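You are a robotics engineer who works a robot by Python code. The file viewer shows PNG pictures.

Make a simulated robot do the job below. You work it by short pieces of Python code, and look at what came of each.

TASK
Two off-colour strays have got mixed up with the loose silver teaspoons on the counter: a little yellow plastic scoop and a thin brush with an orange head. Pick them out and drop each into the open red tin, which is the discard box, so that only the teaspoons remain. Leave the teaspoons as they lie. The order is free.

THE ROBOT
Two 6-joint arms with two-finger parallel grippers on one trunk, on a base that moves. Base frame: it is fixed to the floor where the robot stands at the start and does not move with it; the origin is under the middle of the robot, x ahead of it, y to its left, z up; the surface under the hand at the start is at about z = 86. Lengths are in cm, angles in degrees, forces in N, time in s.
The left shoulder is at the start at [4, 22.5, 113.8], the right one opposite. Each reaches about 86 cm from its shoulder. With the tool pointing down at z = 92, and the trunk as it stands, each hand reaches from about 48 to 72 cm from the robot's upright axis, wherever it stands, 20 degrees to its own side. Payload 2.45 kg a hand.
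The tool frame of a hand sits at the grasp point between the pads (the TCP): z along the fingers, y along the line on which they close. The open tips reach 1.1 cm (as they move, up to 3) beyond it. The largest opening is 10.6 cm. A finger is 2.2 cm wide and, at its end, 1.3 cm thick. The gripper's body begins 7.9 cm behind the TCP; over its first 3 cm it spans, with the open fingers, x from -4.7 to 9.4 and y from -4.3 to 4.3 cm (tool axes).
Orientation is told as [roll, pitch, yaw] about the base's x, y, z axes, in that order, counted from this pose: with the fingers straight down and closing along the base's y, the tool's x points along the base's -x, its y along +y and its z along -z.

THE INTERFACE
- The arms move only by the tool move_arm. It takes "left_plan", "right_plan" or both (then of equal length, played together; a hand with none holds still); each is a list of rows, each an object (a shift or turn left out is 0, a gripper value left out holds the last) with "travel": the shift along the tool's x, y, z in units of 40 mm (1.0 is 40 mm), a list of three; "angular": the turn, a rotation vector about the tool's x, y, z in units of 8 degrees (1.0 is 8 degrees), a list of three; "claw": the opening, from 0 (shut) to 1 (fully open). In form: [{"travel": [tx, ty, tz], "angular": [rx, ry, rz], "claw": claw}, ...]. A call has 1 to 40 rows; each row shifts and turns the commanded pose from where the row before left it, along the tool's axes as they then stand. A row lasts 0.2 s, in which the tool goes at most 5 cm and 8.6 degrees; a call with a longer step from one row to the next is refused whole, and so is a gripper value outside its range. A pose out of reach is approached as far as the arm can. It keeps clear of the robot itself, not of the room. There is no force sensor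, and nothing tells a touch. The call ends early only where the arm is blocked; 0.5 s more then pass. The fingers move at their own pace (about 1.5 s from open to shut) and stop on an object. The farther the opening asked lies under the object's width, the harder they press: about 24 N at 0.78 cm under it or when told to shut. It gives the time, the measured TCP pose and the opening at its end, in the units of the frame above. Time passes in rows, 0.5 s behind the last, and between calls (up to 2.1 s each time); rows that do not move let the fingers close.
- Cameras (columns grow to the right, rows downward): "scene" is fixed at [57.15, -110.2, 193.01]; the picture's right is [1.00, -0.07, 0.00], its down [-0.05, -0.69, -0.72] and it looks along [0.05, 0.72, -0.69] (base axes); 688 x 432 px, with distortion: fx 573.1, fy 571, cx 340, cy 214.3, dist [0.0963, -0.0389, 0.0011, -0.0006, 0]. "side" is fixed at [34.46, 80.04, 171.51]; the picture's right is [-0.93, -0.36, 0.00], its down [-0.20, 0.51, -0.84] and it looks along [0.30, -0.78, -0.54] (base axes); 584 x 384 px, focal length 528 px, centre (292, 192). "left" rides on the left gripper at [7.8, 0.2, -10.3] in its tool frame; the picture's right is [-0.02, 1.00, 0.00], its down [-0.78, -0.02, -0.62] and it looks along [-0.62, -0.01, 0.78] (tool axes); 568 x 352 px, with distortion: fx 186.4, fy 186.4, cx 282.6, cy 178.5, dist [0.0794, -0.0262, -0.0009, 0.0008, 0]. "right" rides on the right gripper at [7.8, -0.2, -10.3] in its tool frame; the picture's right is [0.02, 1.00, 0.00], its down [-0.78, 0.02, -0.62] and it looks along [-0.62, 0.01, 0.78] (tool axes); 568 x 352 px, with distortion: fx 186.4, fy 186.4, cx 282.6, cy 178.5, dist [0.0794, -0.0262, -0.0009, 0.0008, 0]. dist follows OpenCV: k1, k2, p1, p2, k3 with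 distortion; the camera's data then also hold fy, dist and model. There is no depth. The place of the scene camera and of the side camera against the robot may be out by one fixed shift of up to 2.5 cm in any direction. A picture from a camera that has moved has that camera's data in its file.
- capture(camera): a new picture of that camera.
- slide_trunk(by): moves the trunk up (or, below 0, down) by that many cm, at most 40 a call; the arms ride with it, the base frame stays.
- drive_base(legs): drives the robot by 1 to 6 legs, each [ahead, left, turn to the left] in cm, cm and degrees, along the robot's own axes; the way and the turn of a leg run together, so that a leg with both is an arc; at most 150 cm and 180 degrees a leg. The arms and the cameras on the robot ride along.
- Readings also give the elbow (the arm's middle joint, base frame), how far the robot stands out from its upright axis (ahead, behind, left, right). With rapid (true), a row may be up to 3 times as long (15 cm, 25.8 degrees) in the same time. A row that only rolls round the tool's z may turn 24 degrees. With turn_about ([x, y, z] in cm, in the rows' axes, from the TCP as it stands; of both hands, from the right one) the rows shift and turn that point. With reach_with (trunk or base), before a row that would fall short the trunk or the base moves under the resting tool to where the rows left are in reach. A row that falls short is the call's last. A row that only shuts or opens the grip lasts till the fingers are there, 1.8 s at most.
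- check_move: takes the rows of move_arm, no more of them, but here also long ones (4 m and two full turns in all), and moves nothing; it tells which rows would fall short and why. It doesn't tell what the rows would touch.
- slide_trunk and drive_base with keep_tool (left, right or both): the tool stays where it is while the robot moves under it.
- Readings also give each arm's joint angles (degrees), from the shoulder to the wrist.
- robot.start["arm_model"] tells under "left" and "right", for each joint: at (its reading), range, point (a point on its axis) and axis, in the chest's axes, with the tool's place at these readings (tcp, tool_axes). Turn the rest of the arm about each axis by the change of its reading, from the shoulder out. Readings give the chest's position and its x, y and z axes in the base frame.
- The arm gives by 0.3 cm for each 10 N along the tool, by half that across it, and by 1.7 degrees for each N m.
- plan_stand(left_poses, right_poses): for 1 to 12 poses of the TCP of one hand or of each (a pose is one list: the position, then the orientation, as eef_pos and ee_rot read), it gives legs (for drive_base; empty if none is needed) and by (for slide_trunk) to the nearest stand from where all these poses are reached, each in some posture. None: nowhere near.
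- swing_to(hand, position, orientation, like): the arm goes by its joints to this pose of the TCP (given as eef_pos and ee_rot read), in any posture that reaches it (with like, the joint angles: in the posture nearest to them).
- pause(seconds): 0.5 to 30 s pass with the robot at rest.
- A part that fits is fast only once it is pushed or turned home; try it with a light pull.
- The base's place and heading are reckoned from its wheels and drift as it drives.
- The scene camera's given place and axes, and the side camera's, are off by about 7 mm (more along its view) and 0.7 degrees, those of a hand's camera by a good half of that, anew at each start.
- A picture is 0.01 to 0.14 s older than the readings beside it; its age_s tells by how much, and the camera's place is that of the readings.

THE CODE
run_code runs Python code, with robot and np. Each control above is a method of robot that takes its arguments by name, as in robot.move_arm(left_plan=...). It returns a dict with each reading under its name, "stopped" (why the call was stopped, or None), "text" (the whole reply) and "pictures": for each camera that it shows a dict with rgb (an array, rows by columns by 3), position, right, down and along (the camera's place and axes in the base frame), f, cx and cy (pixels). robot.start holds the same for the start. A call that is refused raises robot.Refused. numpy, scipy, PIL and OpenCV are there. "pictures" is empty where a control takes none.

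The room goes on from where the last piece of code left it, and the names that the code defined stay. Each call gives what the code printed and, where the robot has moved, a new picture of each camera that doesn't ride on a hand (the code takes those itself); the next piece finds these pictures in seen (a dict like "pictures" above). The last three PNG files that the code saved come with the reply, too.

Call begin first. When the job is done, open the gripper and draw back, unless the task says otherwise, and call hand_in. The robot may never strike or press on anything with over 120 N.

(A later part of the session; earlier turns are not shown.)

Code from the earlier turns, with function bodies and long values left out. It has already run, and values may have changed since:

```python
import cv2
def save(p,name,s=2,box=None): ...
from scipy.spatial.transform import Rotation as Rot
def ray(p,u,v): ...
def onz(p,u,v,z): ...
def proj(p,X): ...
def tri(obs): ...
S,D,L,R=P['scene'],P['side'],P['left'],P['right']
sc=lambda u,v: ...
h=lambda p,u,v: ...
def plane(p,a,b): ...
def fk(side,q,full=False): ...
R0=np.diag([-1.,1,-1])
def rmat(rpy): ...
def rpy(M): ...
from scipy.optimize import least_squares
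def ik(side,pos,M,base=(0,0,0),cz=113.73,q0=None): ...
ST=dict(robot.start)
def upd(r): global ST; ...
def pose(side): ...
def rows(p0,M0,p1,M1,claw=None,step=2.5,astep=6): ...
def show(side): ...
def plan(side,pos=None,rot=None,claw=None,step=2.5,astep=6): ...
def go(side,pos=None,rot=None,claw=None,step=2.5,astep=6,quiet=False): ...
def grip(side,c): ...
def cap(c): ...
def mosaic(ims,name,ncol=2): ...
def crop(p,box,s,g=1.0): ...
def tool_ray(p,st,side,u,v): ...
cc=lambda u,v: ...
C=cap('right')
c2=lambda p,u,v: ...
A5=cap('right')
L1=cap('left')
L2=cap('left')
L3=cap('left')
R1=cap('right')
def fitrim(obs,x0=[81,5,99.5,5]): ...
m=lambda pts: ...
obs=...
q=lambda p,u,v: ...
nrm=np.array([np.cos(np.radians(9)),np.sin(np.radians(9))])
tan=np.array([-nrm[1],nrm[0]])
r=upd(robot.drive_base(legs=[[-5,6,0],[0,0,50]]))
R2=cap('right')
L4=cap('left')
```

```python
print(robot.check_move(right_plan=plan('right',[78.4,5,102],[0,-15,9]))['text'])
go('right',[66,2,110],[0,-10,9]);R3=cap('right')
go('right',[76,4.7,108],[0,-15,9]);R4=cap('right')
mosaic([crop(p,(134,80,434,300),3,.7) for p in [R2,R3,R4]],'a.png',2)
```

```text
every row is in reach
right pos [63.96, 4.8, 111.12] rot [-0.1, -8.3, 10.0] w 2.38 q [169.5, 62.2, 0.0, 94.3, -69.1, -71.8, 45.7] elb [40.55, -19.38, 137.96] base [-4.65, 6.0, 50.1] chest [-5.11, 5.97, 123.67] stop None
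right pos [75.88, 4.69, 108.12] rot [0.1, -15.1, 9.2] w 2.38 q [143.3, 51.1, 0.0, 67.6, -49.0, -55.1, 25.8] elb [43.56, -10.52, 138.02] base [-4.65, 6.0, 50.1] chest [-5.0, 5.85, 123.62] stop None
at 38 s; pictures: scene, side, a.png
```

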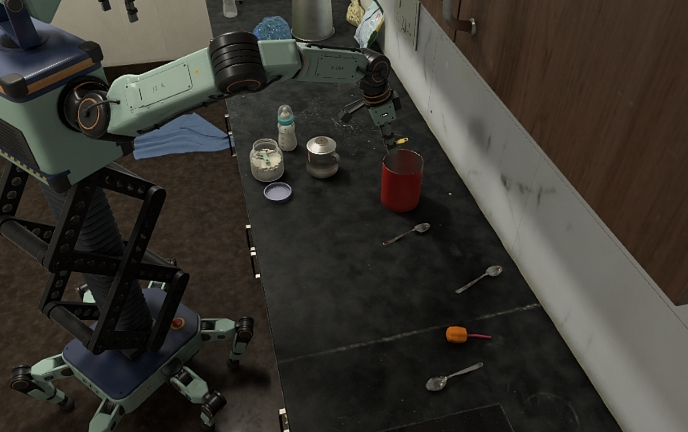

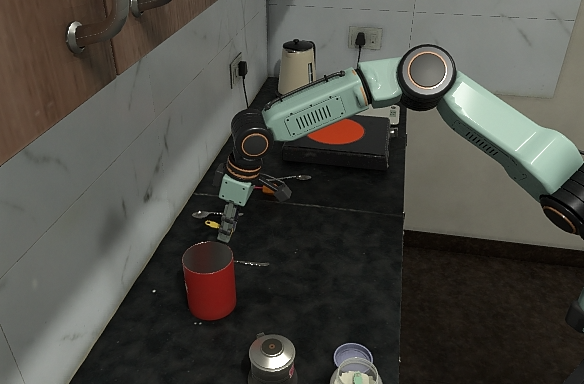

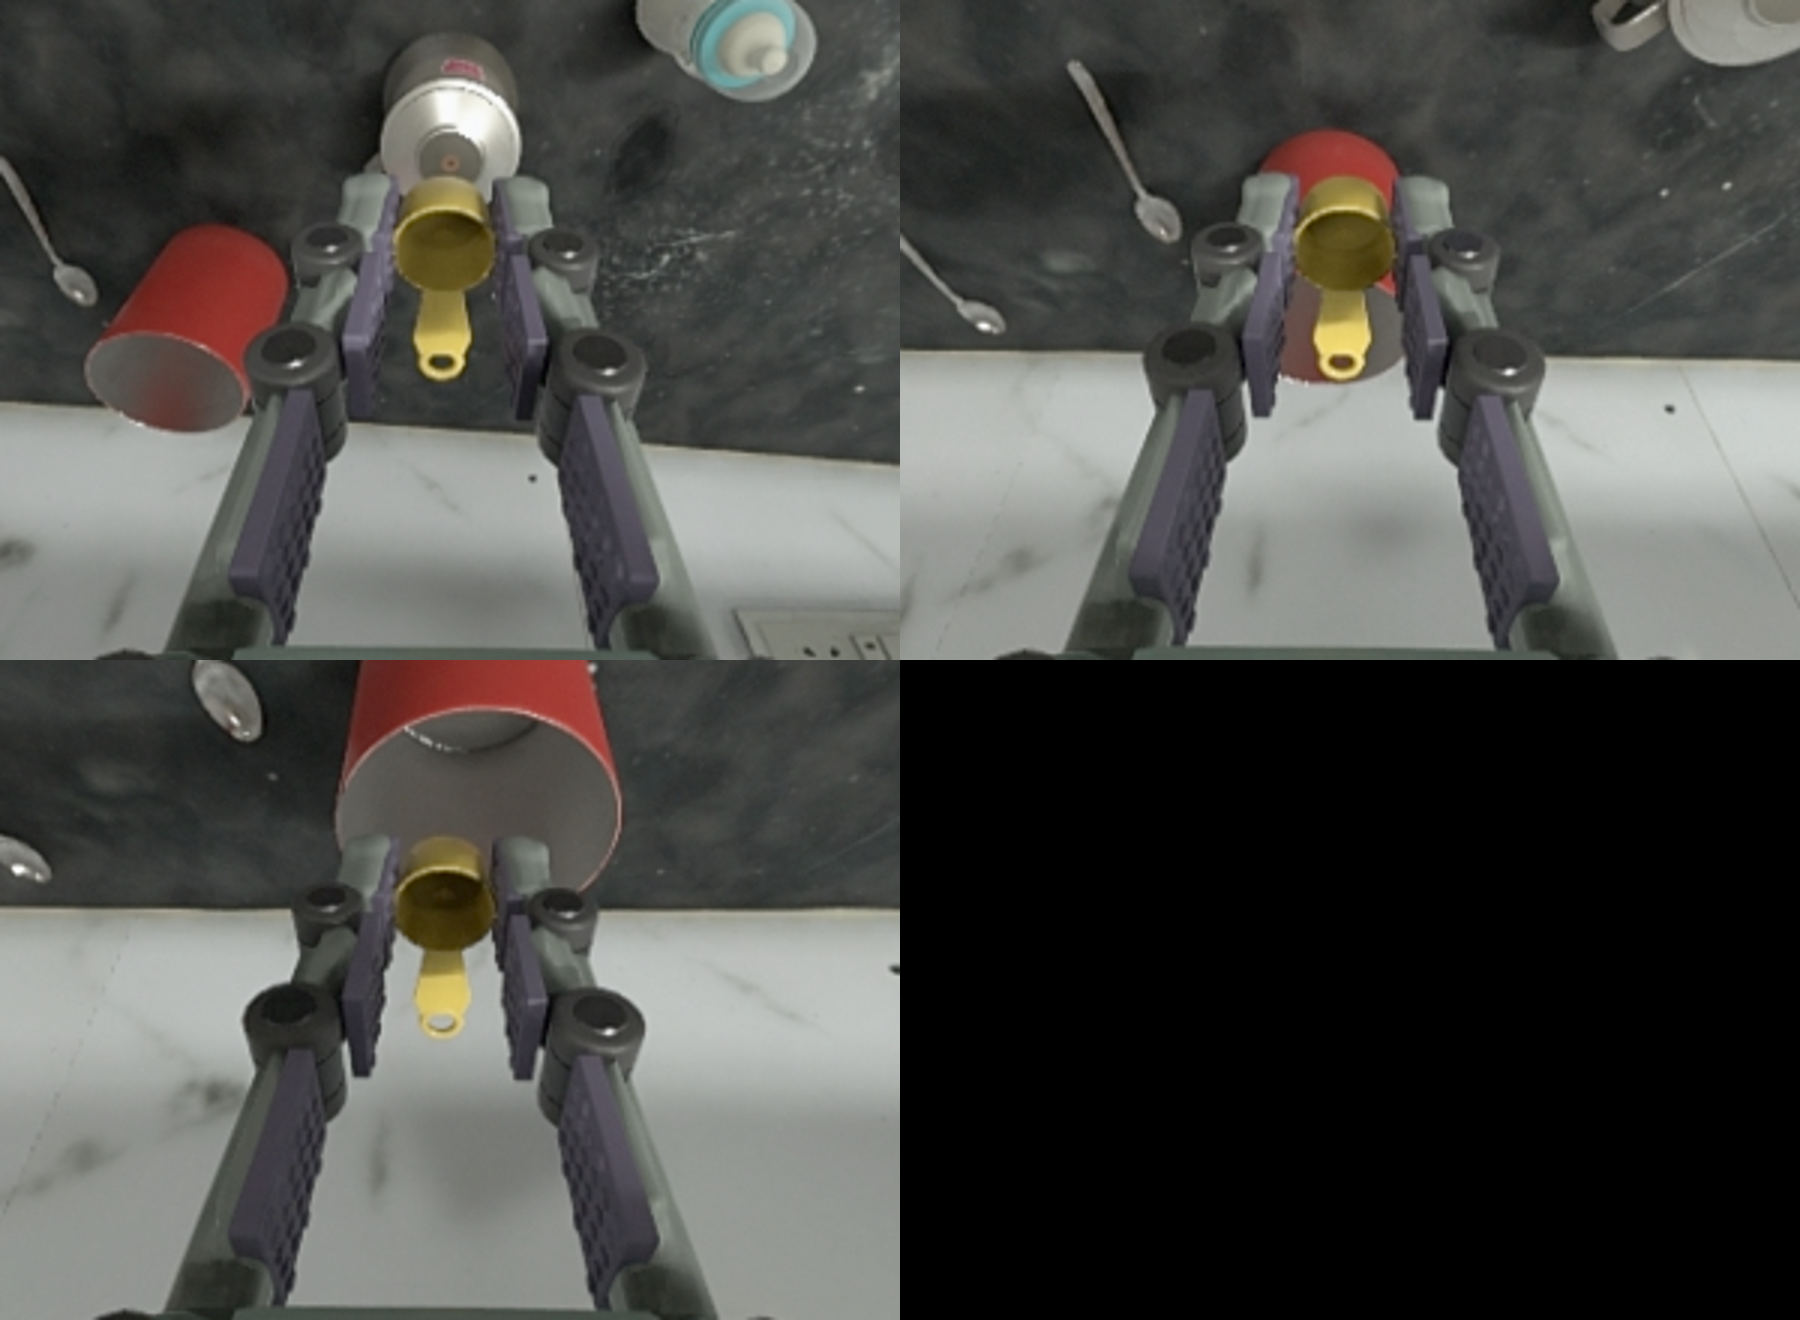

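```python
m3=lambda pts:[(134+(u%900)/3-.33,80+(v%660)/3-.33) for u,v in pts]
obs=[(R2,m3([(87,372),(140,333),(215,354),(185,432),(120,413)])),(R3,m3([(1310,384),(1370,381),(1383,289)])),(R4,m3([(336,815),(385,736),(485,707),(580,737),(620,815),(590,880)]))]
x,e=fitrim(obs);print(x,e)
TIN=x
```

```text
[80.01  6.52 99.49  5.2 ] [0.1  0.7  0.66 1.37 1.13 0.14 0.74 1.12 0.56 0.12 0.62 0.28 0.42 0.34]
at 38 s; pictures: none, as the robot has not moved
```

```python
go('right',[78.0,6.1,105],[0,-13,9],step=1.5)
R5=cap('right')
go('right',[78.0,6.1,101],[0,-13,9],step=1)
R6=cap('right');S2=cap('scene');D2=cap('side')
mosaic([crop(p,(134,60,434,280),3,.7) for p in [R5,R6]]+[crop(S2,(350,110,450,183),9,.7),crop(D2,(160,215,260,288),9,.7)],'a.png',2)
```

```text
right pos [78.05, 6.04, 104.82] rot [-0.3, -13.1, 8.9] w 2.38 q [129.8, 46.2, 0.0, 55.9, -34.4, -54.7, 17.5] elb [45.11, -5.39, 135.87] base [-4.65, 6.0, 50.1] chest [-4.98, 5.82, 123.62] stop None
right pos [78.17, 6.28, 101.07] rot [0.3, -13.0, 8.7] w 2.38 q [124.9, 46.1, 0.0, 55.6, -31.4, -50.4, 16.5] elb [45.95, -4.67, 134.37] base [-4.65, 6.0, 50.1] chest [-4.96, 5.84, 123.62] stop None
at 40 s; pictures: scene, side, a.png
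```

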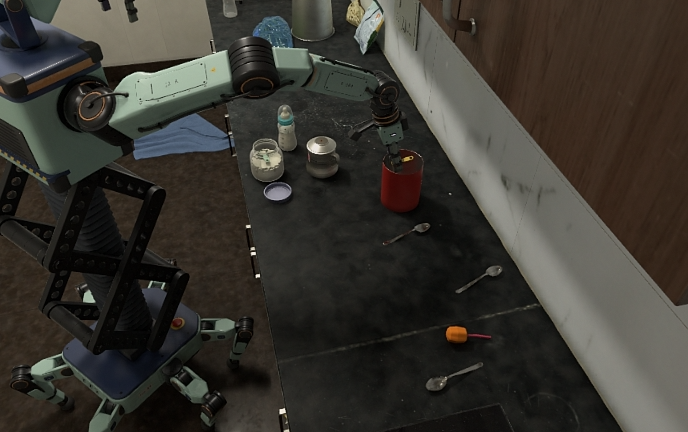

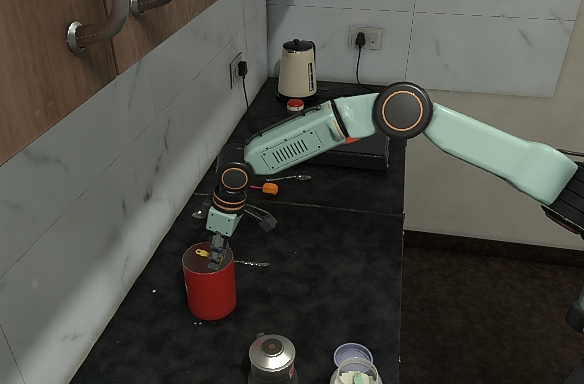

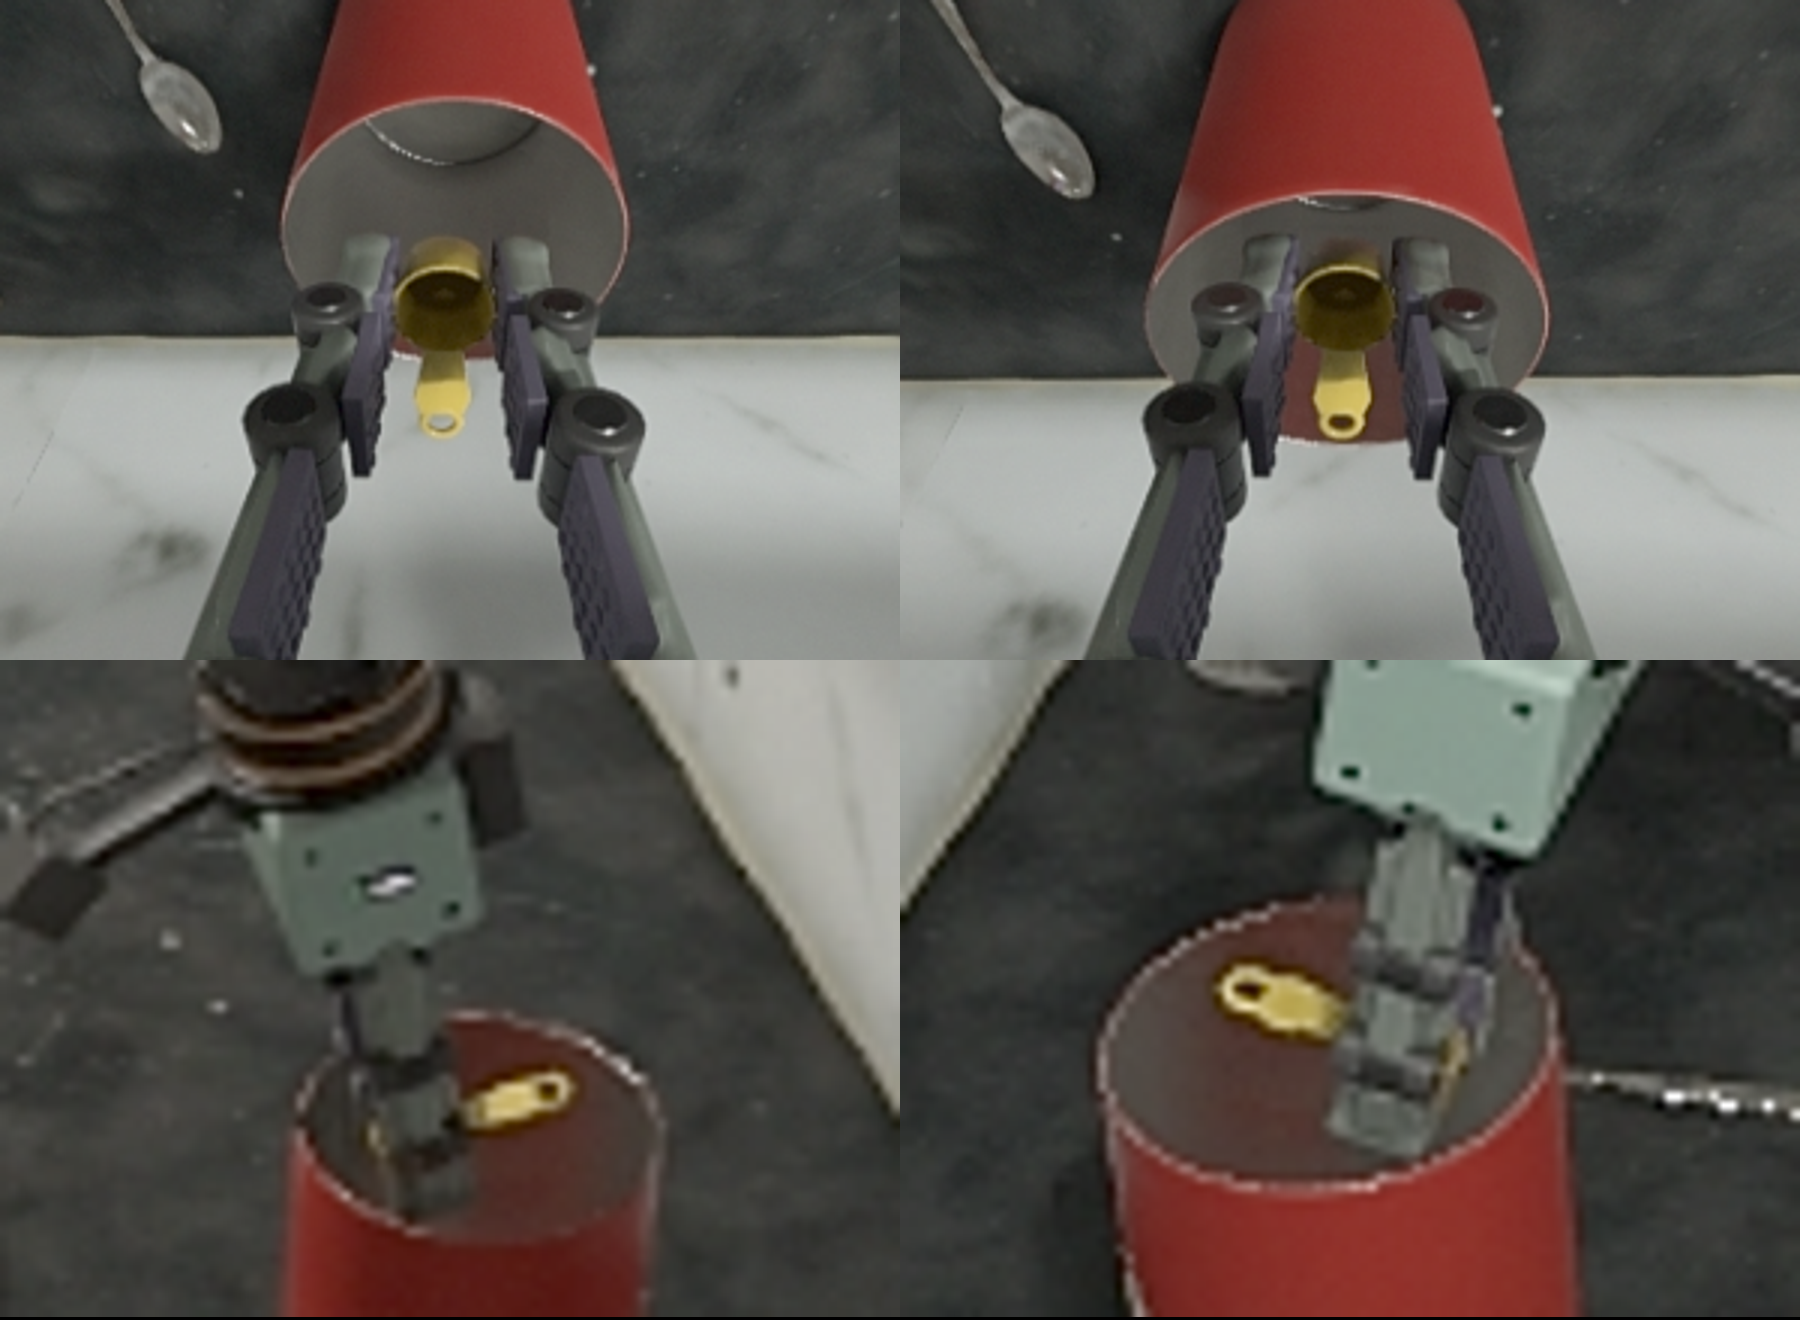

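```python
grip('right',0.38)
upd(robot.pause(seconds=0.7))
R7=cap('right')
go('right',[78.0,6.1,107],[0,-13,9],step=1.5)
print(robot.check_move(right_plan=plan('right',[82,6.8,112],[0,-25,9]))['text'])
go('right',[82,6.8,112],[0,-25,9],claw=0.7)
R8=cap('right')
mosaic([crop(p,(134,0,434,280),3,.7) for p in [R7,R8]],'a.png',2)
```

```text
right pos [78.15, 6.28, 101.07] rot [0.3, -13.0, 8.7] w 4.04 q [124.8, 46.1, 0.0, 55.5, -31.3, -50.4, 16.4] elb [45.78, -5.09, 134.06] base [-4.65, 6.0, 50.1] chest [-5.0, 5.85, 123.62] stop None
right pos [78.01, 6.05, 106.99] rot [-0.1, -12.7, 9.0] w 4.04 q [131.4, 45.7, 0.0, 54.5, -34.3, -57.9, 16.9] elb [44.81, -5.58, 136.58] base [-4.65, 6.0, 50.1] chest [-4.96, 5.86, 123.62] stop None
every row is in reach
right pos [81.92, 6.87, 111.77] rot [0.1, -24.9, 8.8] w 7.45 q [135.7, 45.4, 0.0, 54.8, -40.6, -50.0, 20.1] elb [44.2, -6.28, 138.1] base [-4.65, 6.0, 50.1] chest [-4.98, 5.84, 123.62] stop None
at 45 s; pictures: scene, side, a.png
```

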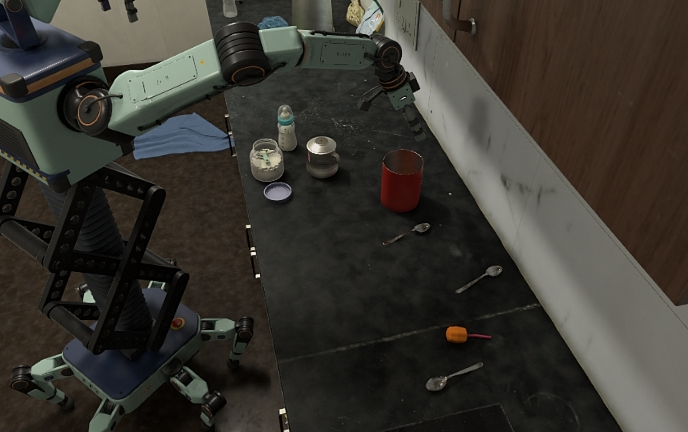

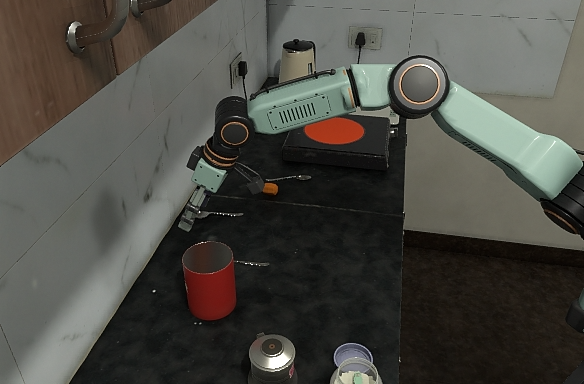

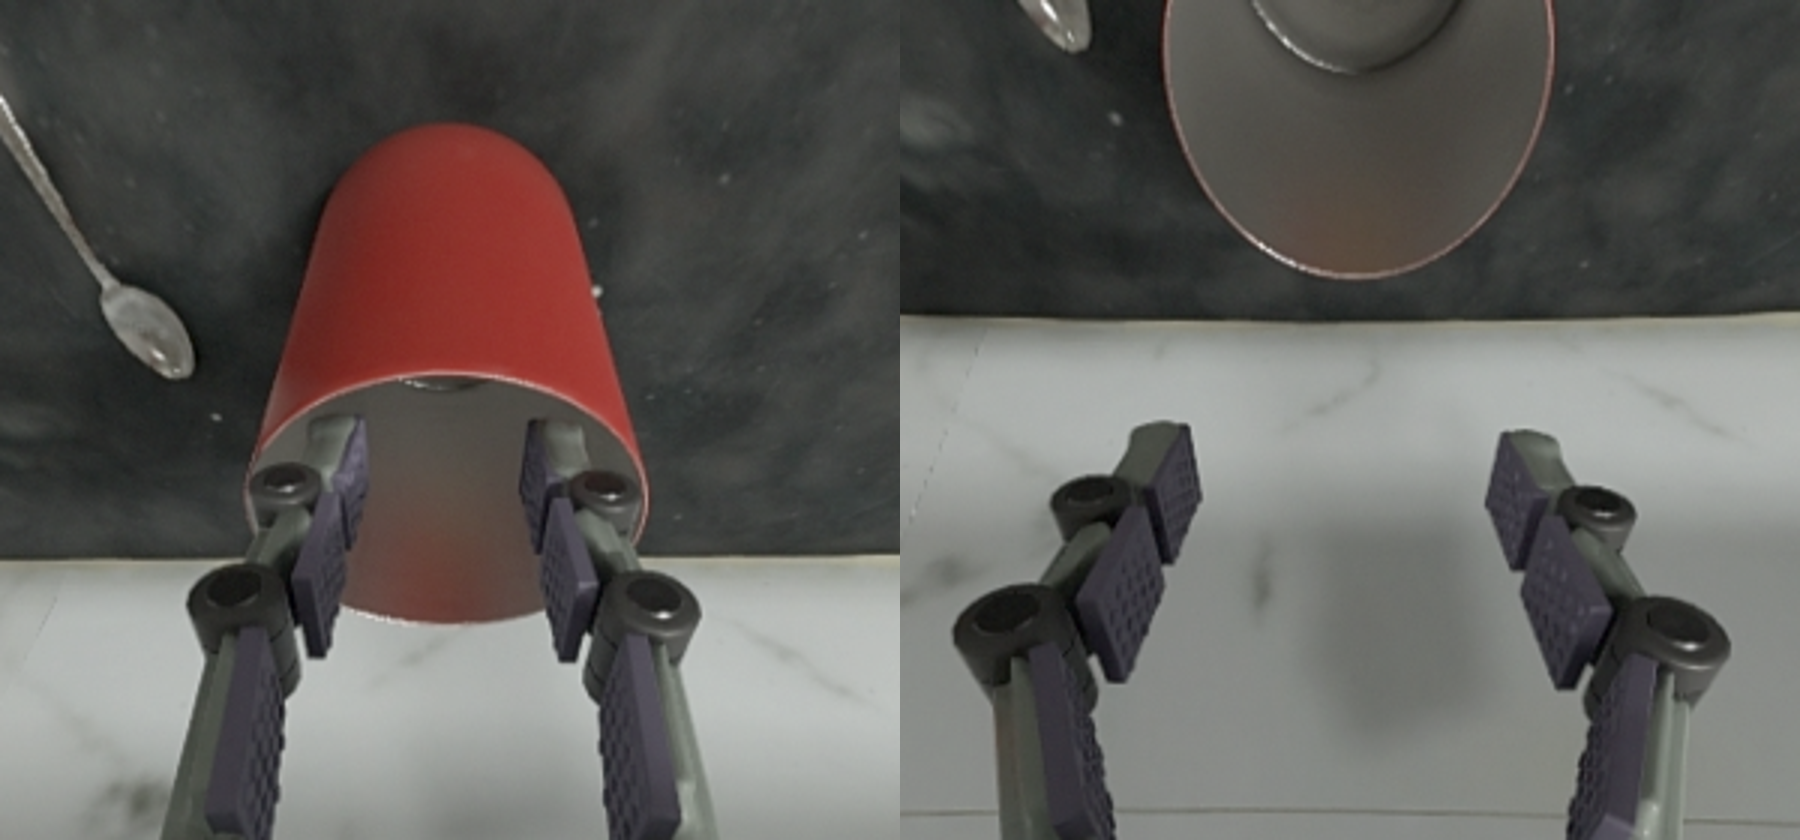

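```python
def tilted(tilt,az,spin):
    # lean the fingers by tilt toward azimuth az; spin = yaw of the hand
    return Rot.from_euler('z',az,degrees=True).as_matrix()@Rot.from_euler('y',-tilt,degrees=True).as_matrix()@Rot.from_euler('z',spin-az,degrees=True).as_matrix()@R0
M=tilted(15,9,140)
print(robot.check_move(right_plan=plan('right',[77,11,112],M))['text'])
go('right',[77,11,112],M,astep=8)
R9=cap('right');print(R9['position'])
mosaic([crop(R9,(134,0,434,280),3,.7)],'a.png',1)
```

```text
every row is in reach
right pos [76.99, 10.86, 112.14] rot [-11.4, 10.0, 139.3] w 7.45 q [135.3, 39.8, 0.0, 56.1, -34.2, -59.7, -109.5] elb [43.32, -3.35, 139.33] base [-4.65, 6.0, 50.1] chest [-4.97, 5.85, 123.62] stop None
[ 80.16   5.64 123.31]
at 49 s; pictures: scene, side, a.png
```

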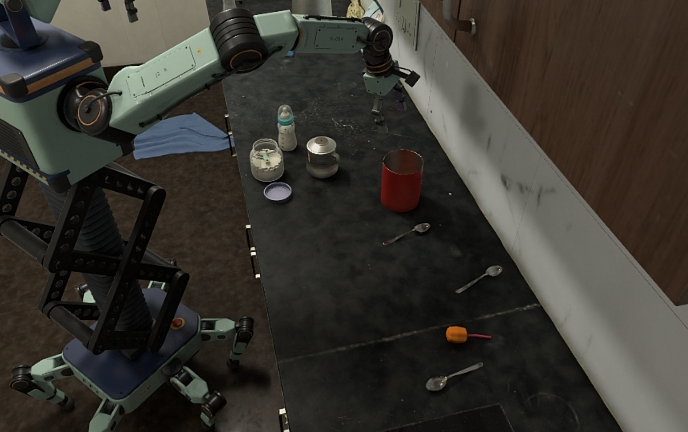

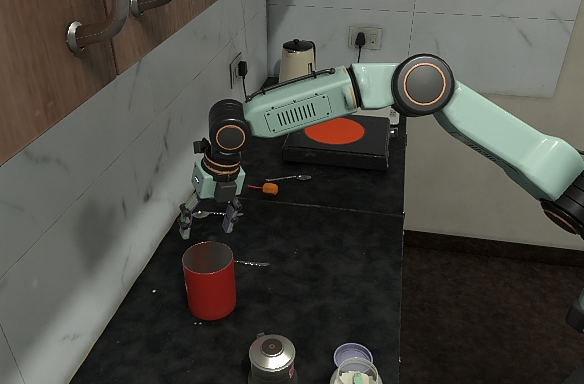

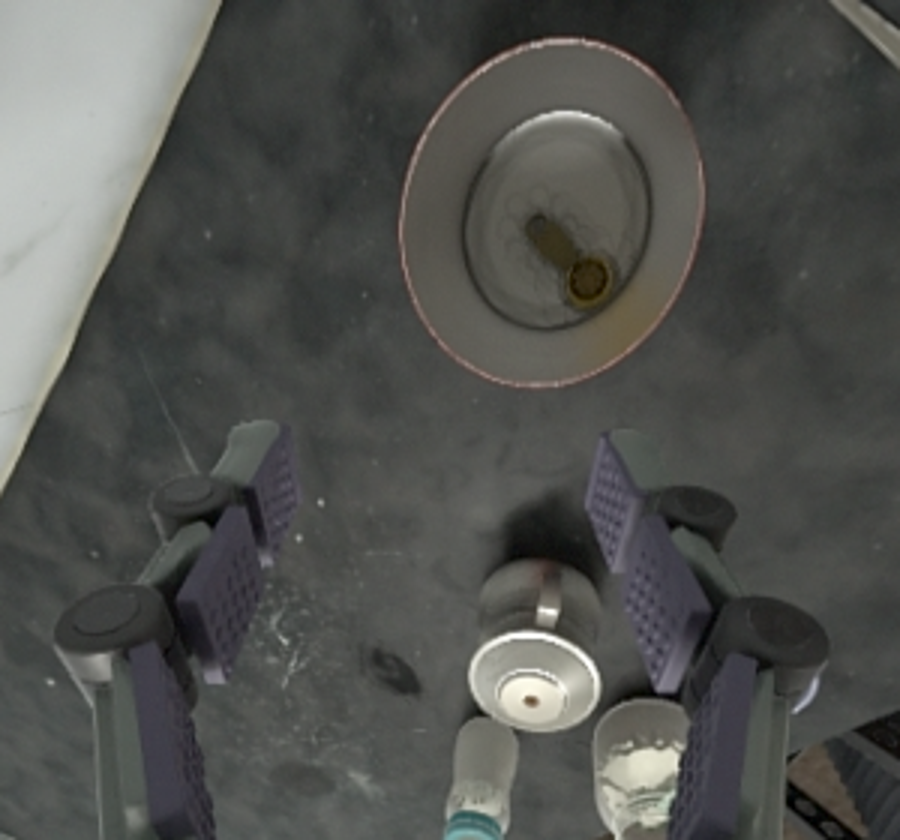

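```python
go('right',[72,8,112],tilted(10,9,0),astep=8)
b0=np.array(ST['robot x, y, heading'][:2])
for d in [42,46,50]:
    b=b0-tan*d
    for cz in [113.7,123.7]:
      for tilt in [0,10]:
        qq,e=ik('right',[86.2,-41.3,89.5],tilted(tilt,-5,-5),(b[0],b[1],50.1),cz=cz)
        print(d,b,cz,tilt,qq.round(0),round(e,1))
def drive_to(x,y):
    bx,by,hd=ST['robot x, y, heading']
    v=Rot.from_euler('z',-hd,degrees=True).apply([x-bx,y-by,0])
    r=upd(robot.drive_base(legs=[[float(v[0]),float(v[1]),0]]));print(r['text']);return r
drive_to(*(b0-tan*46))
R10=cap('right')
mosaic([crop(R10,(0,0,568,352),2.5,.7)],'a.png',1)
```

```text
right pos [72.02, 8.06, 111.9] rot [1.7, -9.9, -0.4] w 7.45 q [147.3, 45.9, 0.0, 70.7, -44.7, -62.5, 38.0] elb [42.18, -8.99, 140.96] base [-4.65, 6.0, 50.1] chest [-4.98, 5.86, 123.62] stop None
42 [  1.92 -35.48] 113.7 0 [ 94.  45.   0.  11.  -3. -82.  10.] 0.4
42 [  1.92 -35.48] 113.7 10 [120.  50.   0.  47. -29. -56.  22.] 0.0
42 [  1.92 -35.48] 123.7 0 [ 82.  44.   0.  11.   6. -72.   9.] 1.3
42 [  1.92 -35.48] 123.7 10 [101.  47.   0.  39. -12. -49.  16.] 0.0
46 [  2.55 -39.43] 113.7 0 [ 94.  42.   0.  11.  -3. -82.  14.] 0.2
46 [  2.55 -39.43] 113.7 10 [118.  45.   0.  48. -27. -55.  26.] 0.0
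46 [  2.55 -39.43] 123.7 0 [ 82.  41.   0.  11.   5. -72.  13.] 1.2
46 [  2.55 -39.43] 123.7 10 [100.  43.   0.  40. -12. -48.  20.] 0.0
50 [  3.17 -43.38] 113.7 0 [ 94.  38.   0.  11.  -2. -82.  17.] 0.3
50 [  3.17 -43.38] 113.7 10 [116.  41.   0.  47. -24. -56.  28.] 0.0
50 [  3.17 -43.38] 123.7 0 [ 83.  37.   0.  11.   5. -72.  17.] 1.2
50 [  3.17 -43.38] 123.7 10 [ 99.  39.   0.  39. -11. -49.  23.] 0.0
time_s: 59.1
left_eef_pos: [10.78, 7.82, 120.01]
left_ee_rot: [0.1, -0.1, 50.4]
left_grip_width: 10.62
left_joint angles: [169.0, 3.5, 0.0, 109.2, -4.0, -59.7, 1.3]
left_elbow: [-7.87, -13.96, 155.0]
right_eef_pos: [79.55, -37.73, 111.78]
right_ee_rot: [1.6, -9.9, -0.4]
right_grip_width: 7.45
right_joint angles: [147.4, 45.9, 0.0, 70.8, -44.8, -62.6, 38.1]
right_elbow: [49.69, -54.82, 141.03]
trunk travel left (down, up): [-34.9, 15.6]
robot x, y, heading: [1.97, -39.75, 50.2]
stands out: [55.7, 33.8, 39.0, 62.2]
chest position: [2.6, -39.87, 123.62]
chest axes: [[0.6387, 0.7694, -0.0006], [-0.7694, 0.6387, 0.0008], [0.001, 0.0, 1.0]]
at 59 s; pictures: scene, side, a.png
```

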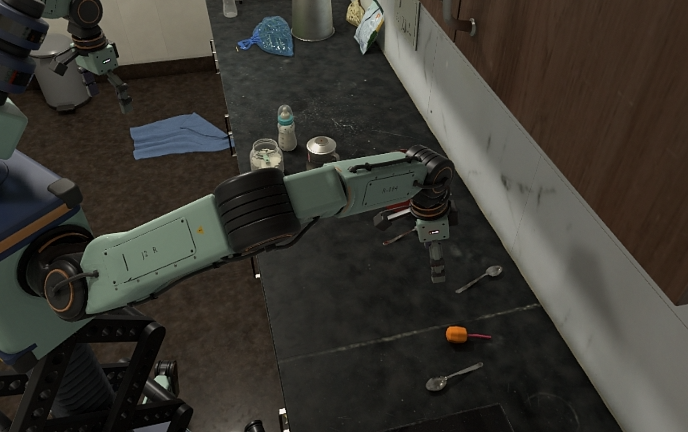

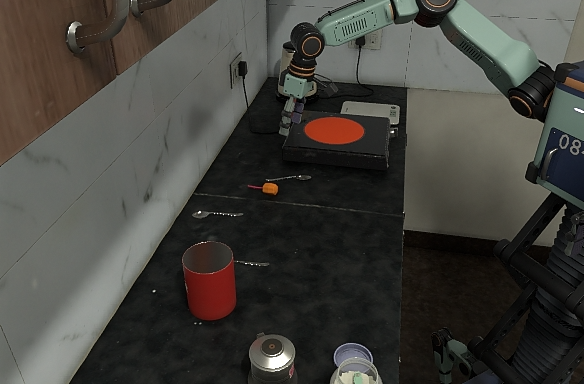

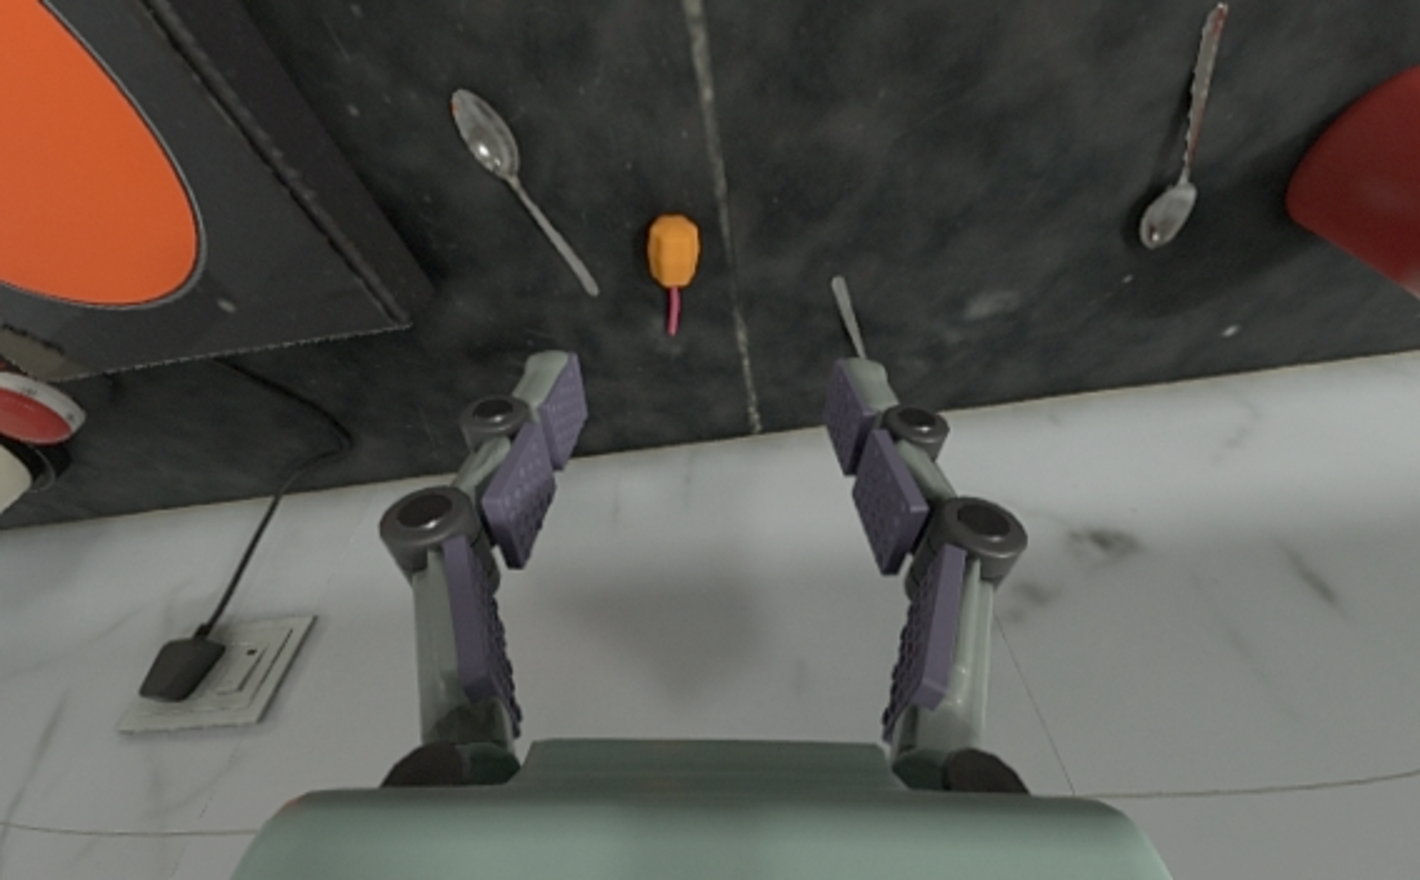

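```python
go('right',[84,-34,100],tilted(12,-5,-25),claw=1.0);B1=cap('right')
go('right',[85,-48,100],tilted(12,-5,20));B2=cap('right')
go('right',[86,-41,98],tilted(12,-5,-5));B3=cap('right')
mosaic([crop(p,(184,30,384,200),4.5,.8) for p in [R10,B1,B2,B3]],'a.png',2)
```

```text
right pos [83.88, -33.94, 100.31] rot [4.1, -11.5, -25.2] w 10.56 q [120.0, 37.7, 0.0, 54.3, -28.3, -51.7, 55.5] elb [52.79, -45.6, 133.88] base [1.97, -39.78, 50.2] chest [2.37, -39.85, 123.69] stop None
right pos [85.01, -48.02, 99.76] rot [-4.9, -10.9, 20.4] w 10.56 q [132.8, 57.2, 0.0, 60.4, -46.6, -52.3, 6.3] elb [52.71, -56.83, 133.28] base [1.97, -39.78, 50.2] chest [2.34, -39.79, 123.58] stop None
right pos [85.99, -41.09, 98.25] rot [-0.3, -12.2, -5.2] w 10.56 q [118.6, 45.3, 0.0, 51.6, -29.8, -50.7, 29.2] elb [53.87, -49.3, 132.02] base [1.97, -39.78, 50.2] chest [2.38, -39.82, 123.61] stop None
at 65 s; pictures: scene, side, a.png
```

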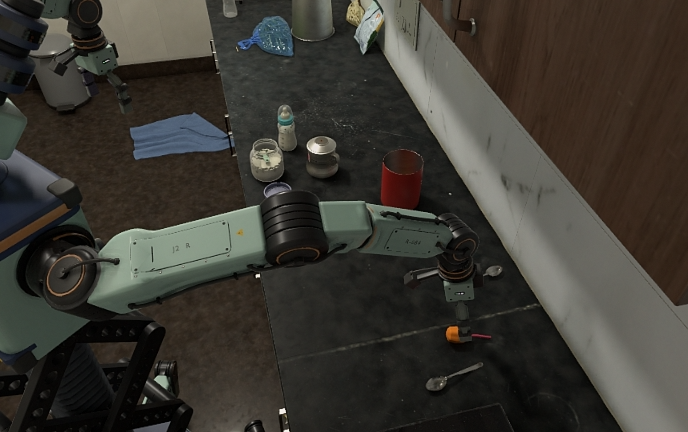

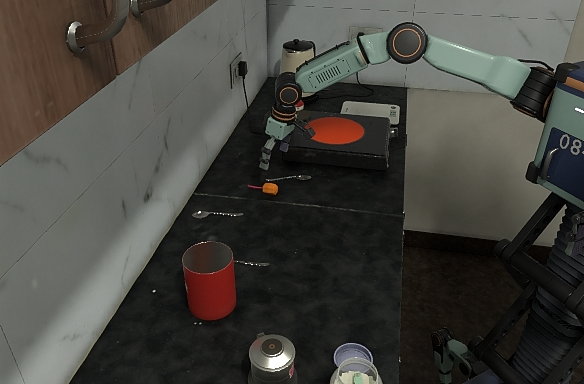

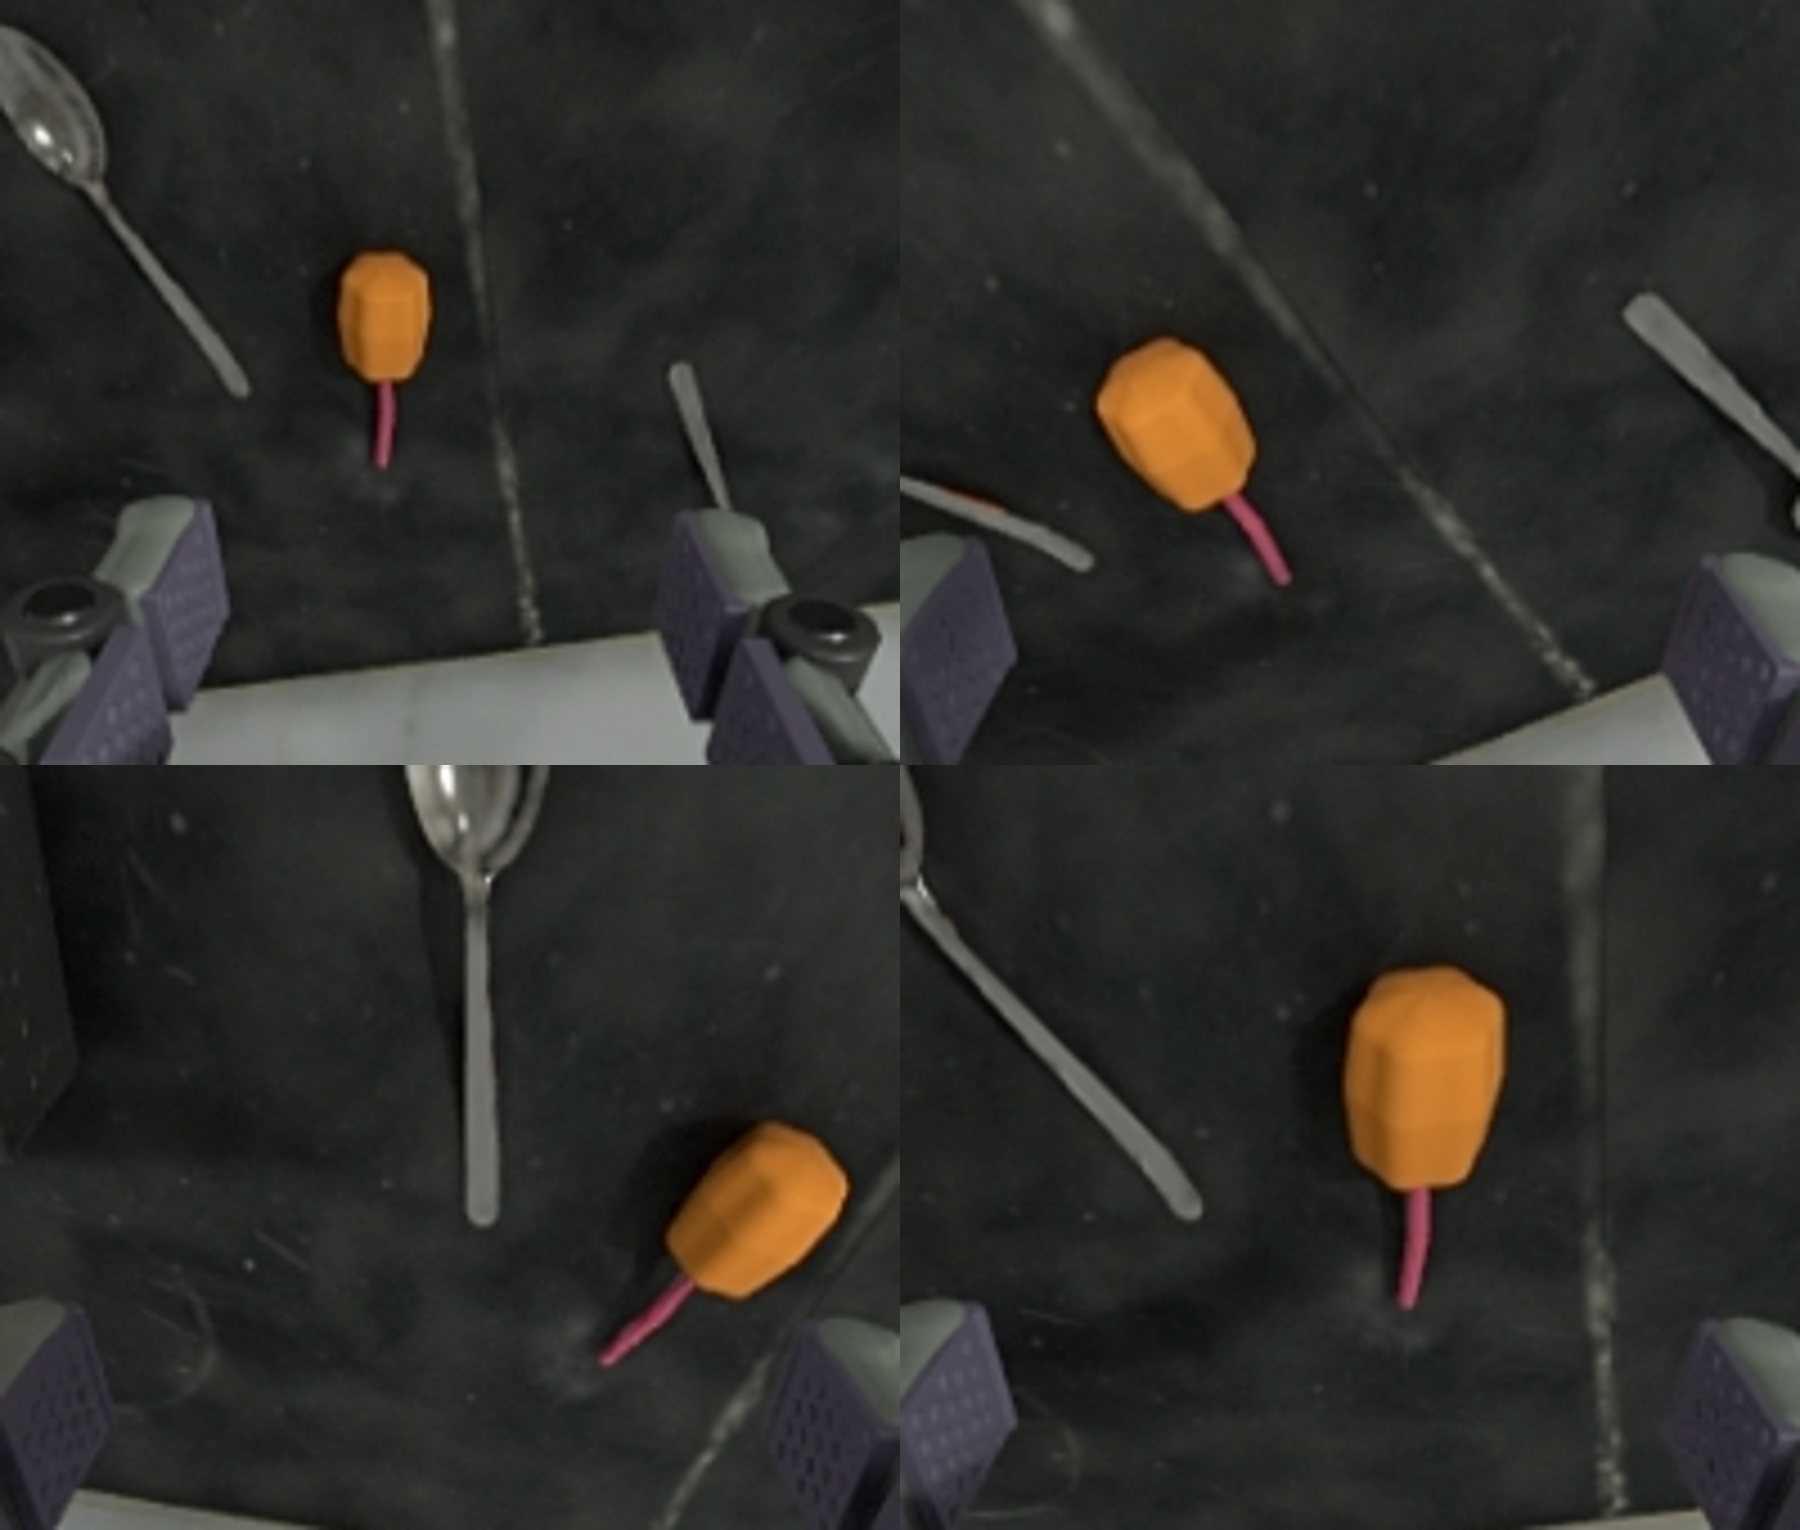

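```python
c4=lambda p,u,v:(p,184+(u%900)/4.5-.39,30+(v%765)/4.5-.39)
def omask(p):
    hsv=cv2.cvtColor(p['rgb'],cv2.COLOR_RGB2HSV)
    mk=((hsv[...,0]>=10)&(hsv[...,0]<=22)&(hsv[...,1]>150)&(hsv[...,2]>70)).astype(np.uint8)
    return mk
hd=tri([c4(R10,385,316),c4(B1,1176,424),c4(B2,758,1208),c4(B3,1424,1078)]);print('head',hd)
tp=tri([c4(R10,381,466),c4(B1,1286,582),c4(B2,603,1363),c4(B3,1406,1306)]);print('tip',tp)
print('spoon end',tri([c4(R10,243,393),c4(B1,1088,565),c4(B2,483,1220),c4(B3,1194,1214)]))
print('speck',tri([c4(R10,404,106),c4(B1,1062,149),c4(B2,772,971),c4(B3,1280,811)]))
z=hd[0][2]
print('sides',onz(*c4(B3,1343,1075),z),onz(*c4(B3,1505,1065),z))
print('ends',onz(*c4(B3,1425,966),z-.7),onz(*c4(B3,1420,1190),z+.7))
print('stem',onz(*c4(B3,1418,1200),87.6))
for X in [hd[0],tp[0]]: print(proj(S,X))
mosaic([crop(S,(435,315,505,355),12,.8),crop(seen['side'],(235,168,305,208),12,.8)],'a.png',2)
```

```text
head (array([ 86.32, -39.37,  87.48]), [0.11, 0.06, 0.05, 0.16])
tip (array([ 94.22, -39.82,  86.39]), [0.2, 0.09, 0.03, 0.13])
spoon end (array([ 90.79, -45.94,  85.83]), [0.16, 0.07, 0.02, 0.12])
speck (array([ 81.83, -40.46,  81.34]), [1.98, 1.0, 0.94, 2.14])
sides [ 86.1  -41.08  87.48] [ 86.14 -37.36  87.48]
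ends [ 84.2  -39.17  86.78] [ 88.8  -39.33  88.18]
stem [ 89.5  -39.36  87.6 ]
[[449.65 334.83]]
[[485.43 337.5 ]]
at 65 s; pictures: a.png
```

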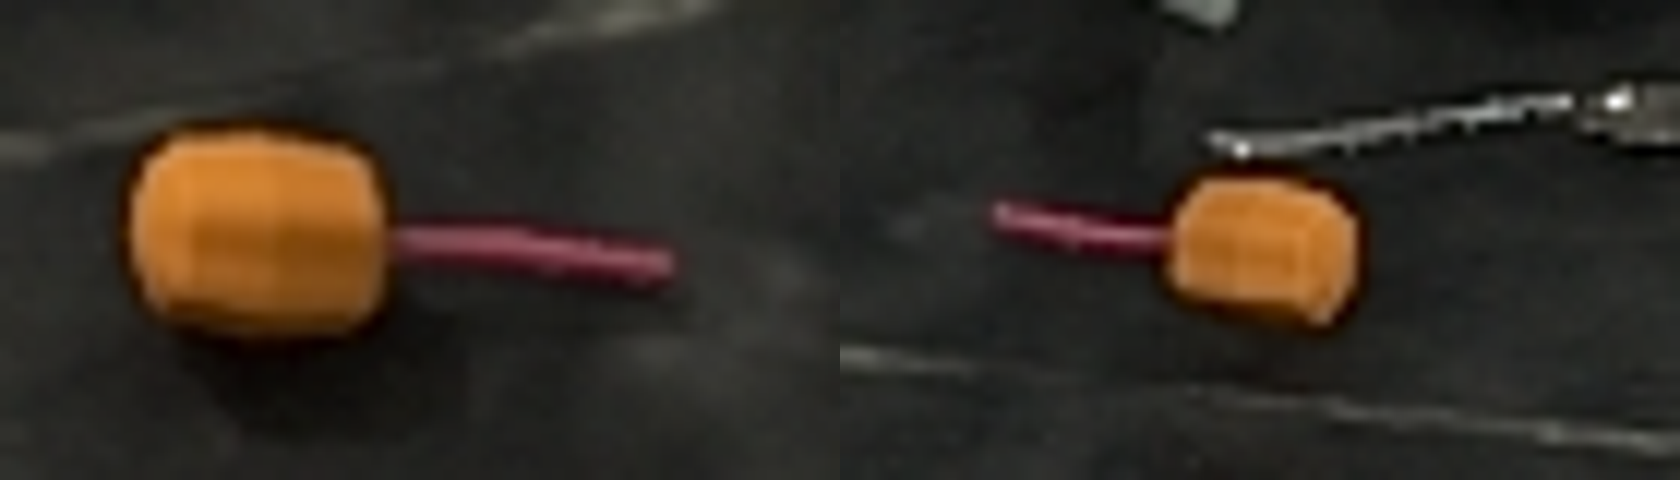

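```python
Mg=tilted(10,-3,-3)
print(robot.check_move(right_plan=plan('right',[86,-39.15,89.5],Mg))['text'])
go('right',[85.6,-39.15,93.5],Mg,claw=0.62,step=1.2)
B4=cap('right')
print(proj(B4,[hd[0],tp[0]]))
mk=omask(B4);ys,xs=np.nonzero(mk[60:220,200:360]);print(xs.min()+200,xs.max()+200,ys.min()+60,ys.max()+60)
mosaic([crop(B4,(184,60,384,230),4.5,.8)],'a.png',1)
```

```text
every row is in reach
right pos [85.6, -39.16, 93.53] rot [0.2, -9.9, -3.0] w 6.57 q [108.2, 42.1, 0.0, 45.1, -18.3, -50.1, 22.2] elb [54.28, -46.91, 128.13] base [1.97, -39.78, 50.2] chest [2.4, -39.87, 123.76] stop None
[[280.44 133.  ]
 [279.26 180.16]]
262 300 109 159
at 66 s; pictures: scene, side, a.png
```

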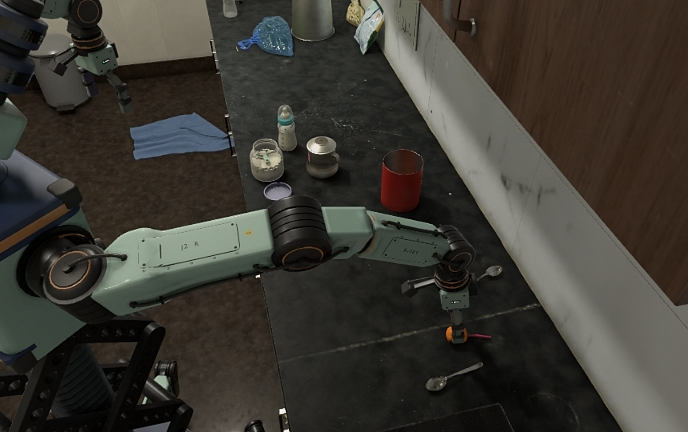

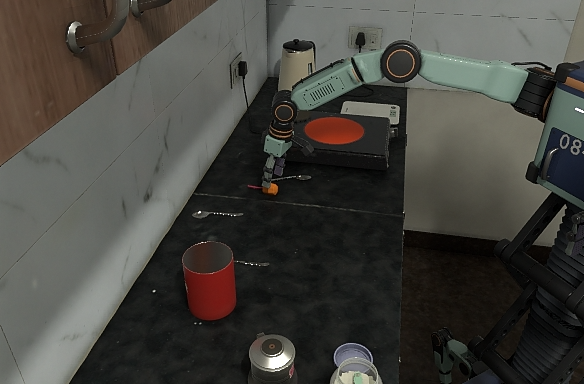

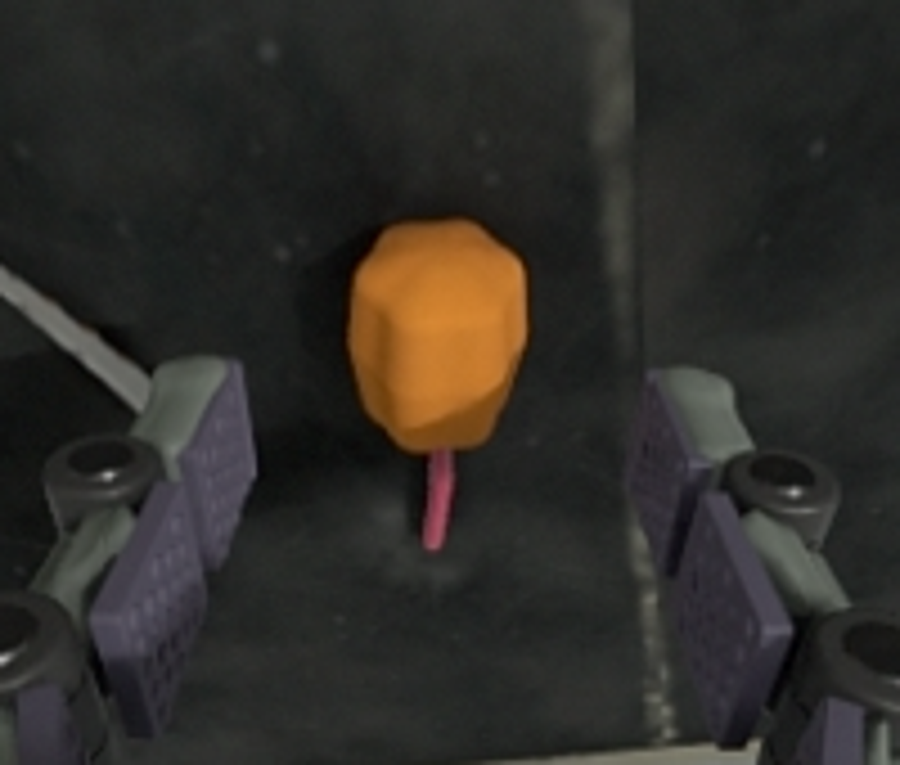

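```python
go('right',[86.2,-39.2,89.4],Mg,step=1)
B5=cap('right')
grip('right',0.25)
upd(robot.pause(seconds=0.5));show('right')
B6=cap('right')
go('right',[85.8,-39.2,95],Mg,step=1.2)
B7=cap('right')
mosaic([crop(p,(184,80,384,250),4,.8) for p in [B5,B6,B7]],'a.png',2)
```

```text
right pos [86.29, -39.08, 89.17] rot [0.1, -9.8, -3.0] w 6.57 q [97.5, 40.2, 0.0, 36.1, -8.9, -50.4, 18.0] elb [54.46, -45.43, 123.93] base [1.97, -39.78, 50.2] chest [2.43, -39.87, 123.76] stop None
right pos [86.27, -39.09, 89.17] rot [0.2, -9.8, -3.0] w 3.35 q [97.5, 40.2, 0.0, 36.2, -9.0, -50.3, 18.0] elb [54.46, -45.43, 123.93] base [1.97, -39.78, 50.2] chest [2.41, -39.86, 123.76] stop None
right pos [86.28, -39.09, 89.15] rot [0.1, -9.8, -3.0] w 3.35 q [97.5, 40.2, 0.0, 36.1, -8.9, -50.3, 18.0] elb [54.46, -45.43, 123.93] base [1.97, -39.78, 50.2] chest [2.42, -39.86, 123.76] stop None
right pos [85.56, -39.22, 95.23] rot [-0.2, -9.9, -2.9] w 3.35 q [110.9, 42.4, 0.0, 46.2, -20.8, -51.4, 23.5] elb [54.19, -46.8, 129.27] base [1.97, -39.78, 50.2] chest [2.38, -39.88, 123.76] stop None
at 71 s; pictures: scene, side, a.png
```

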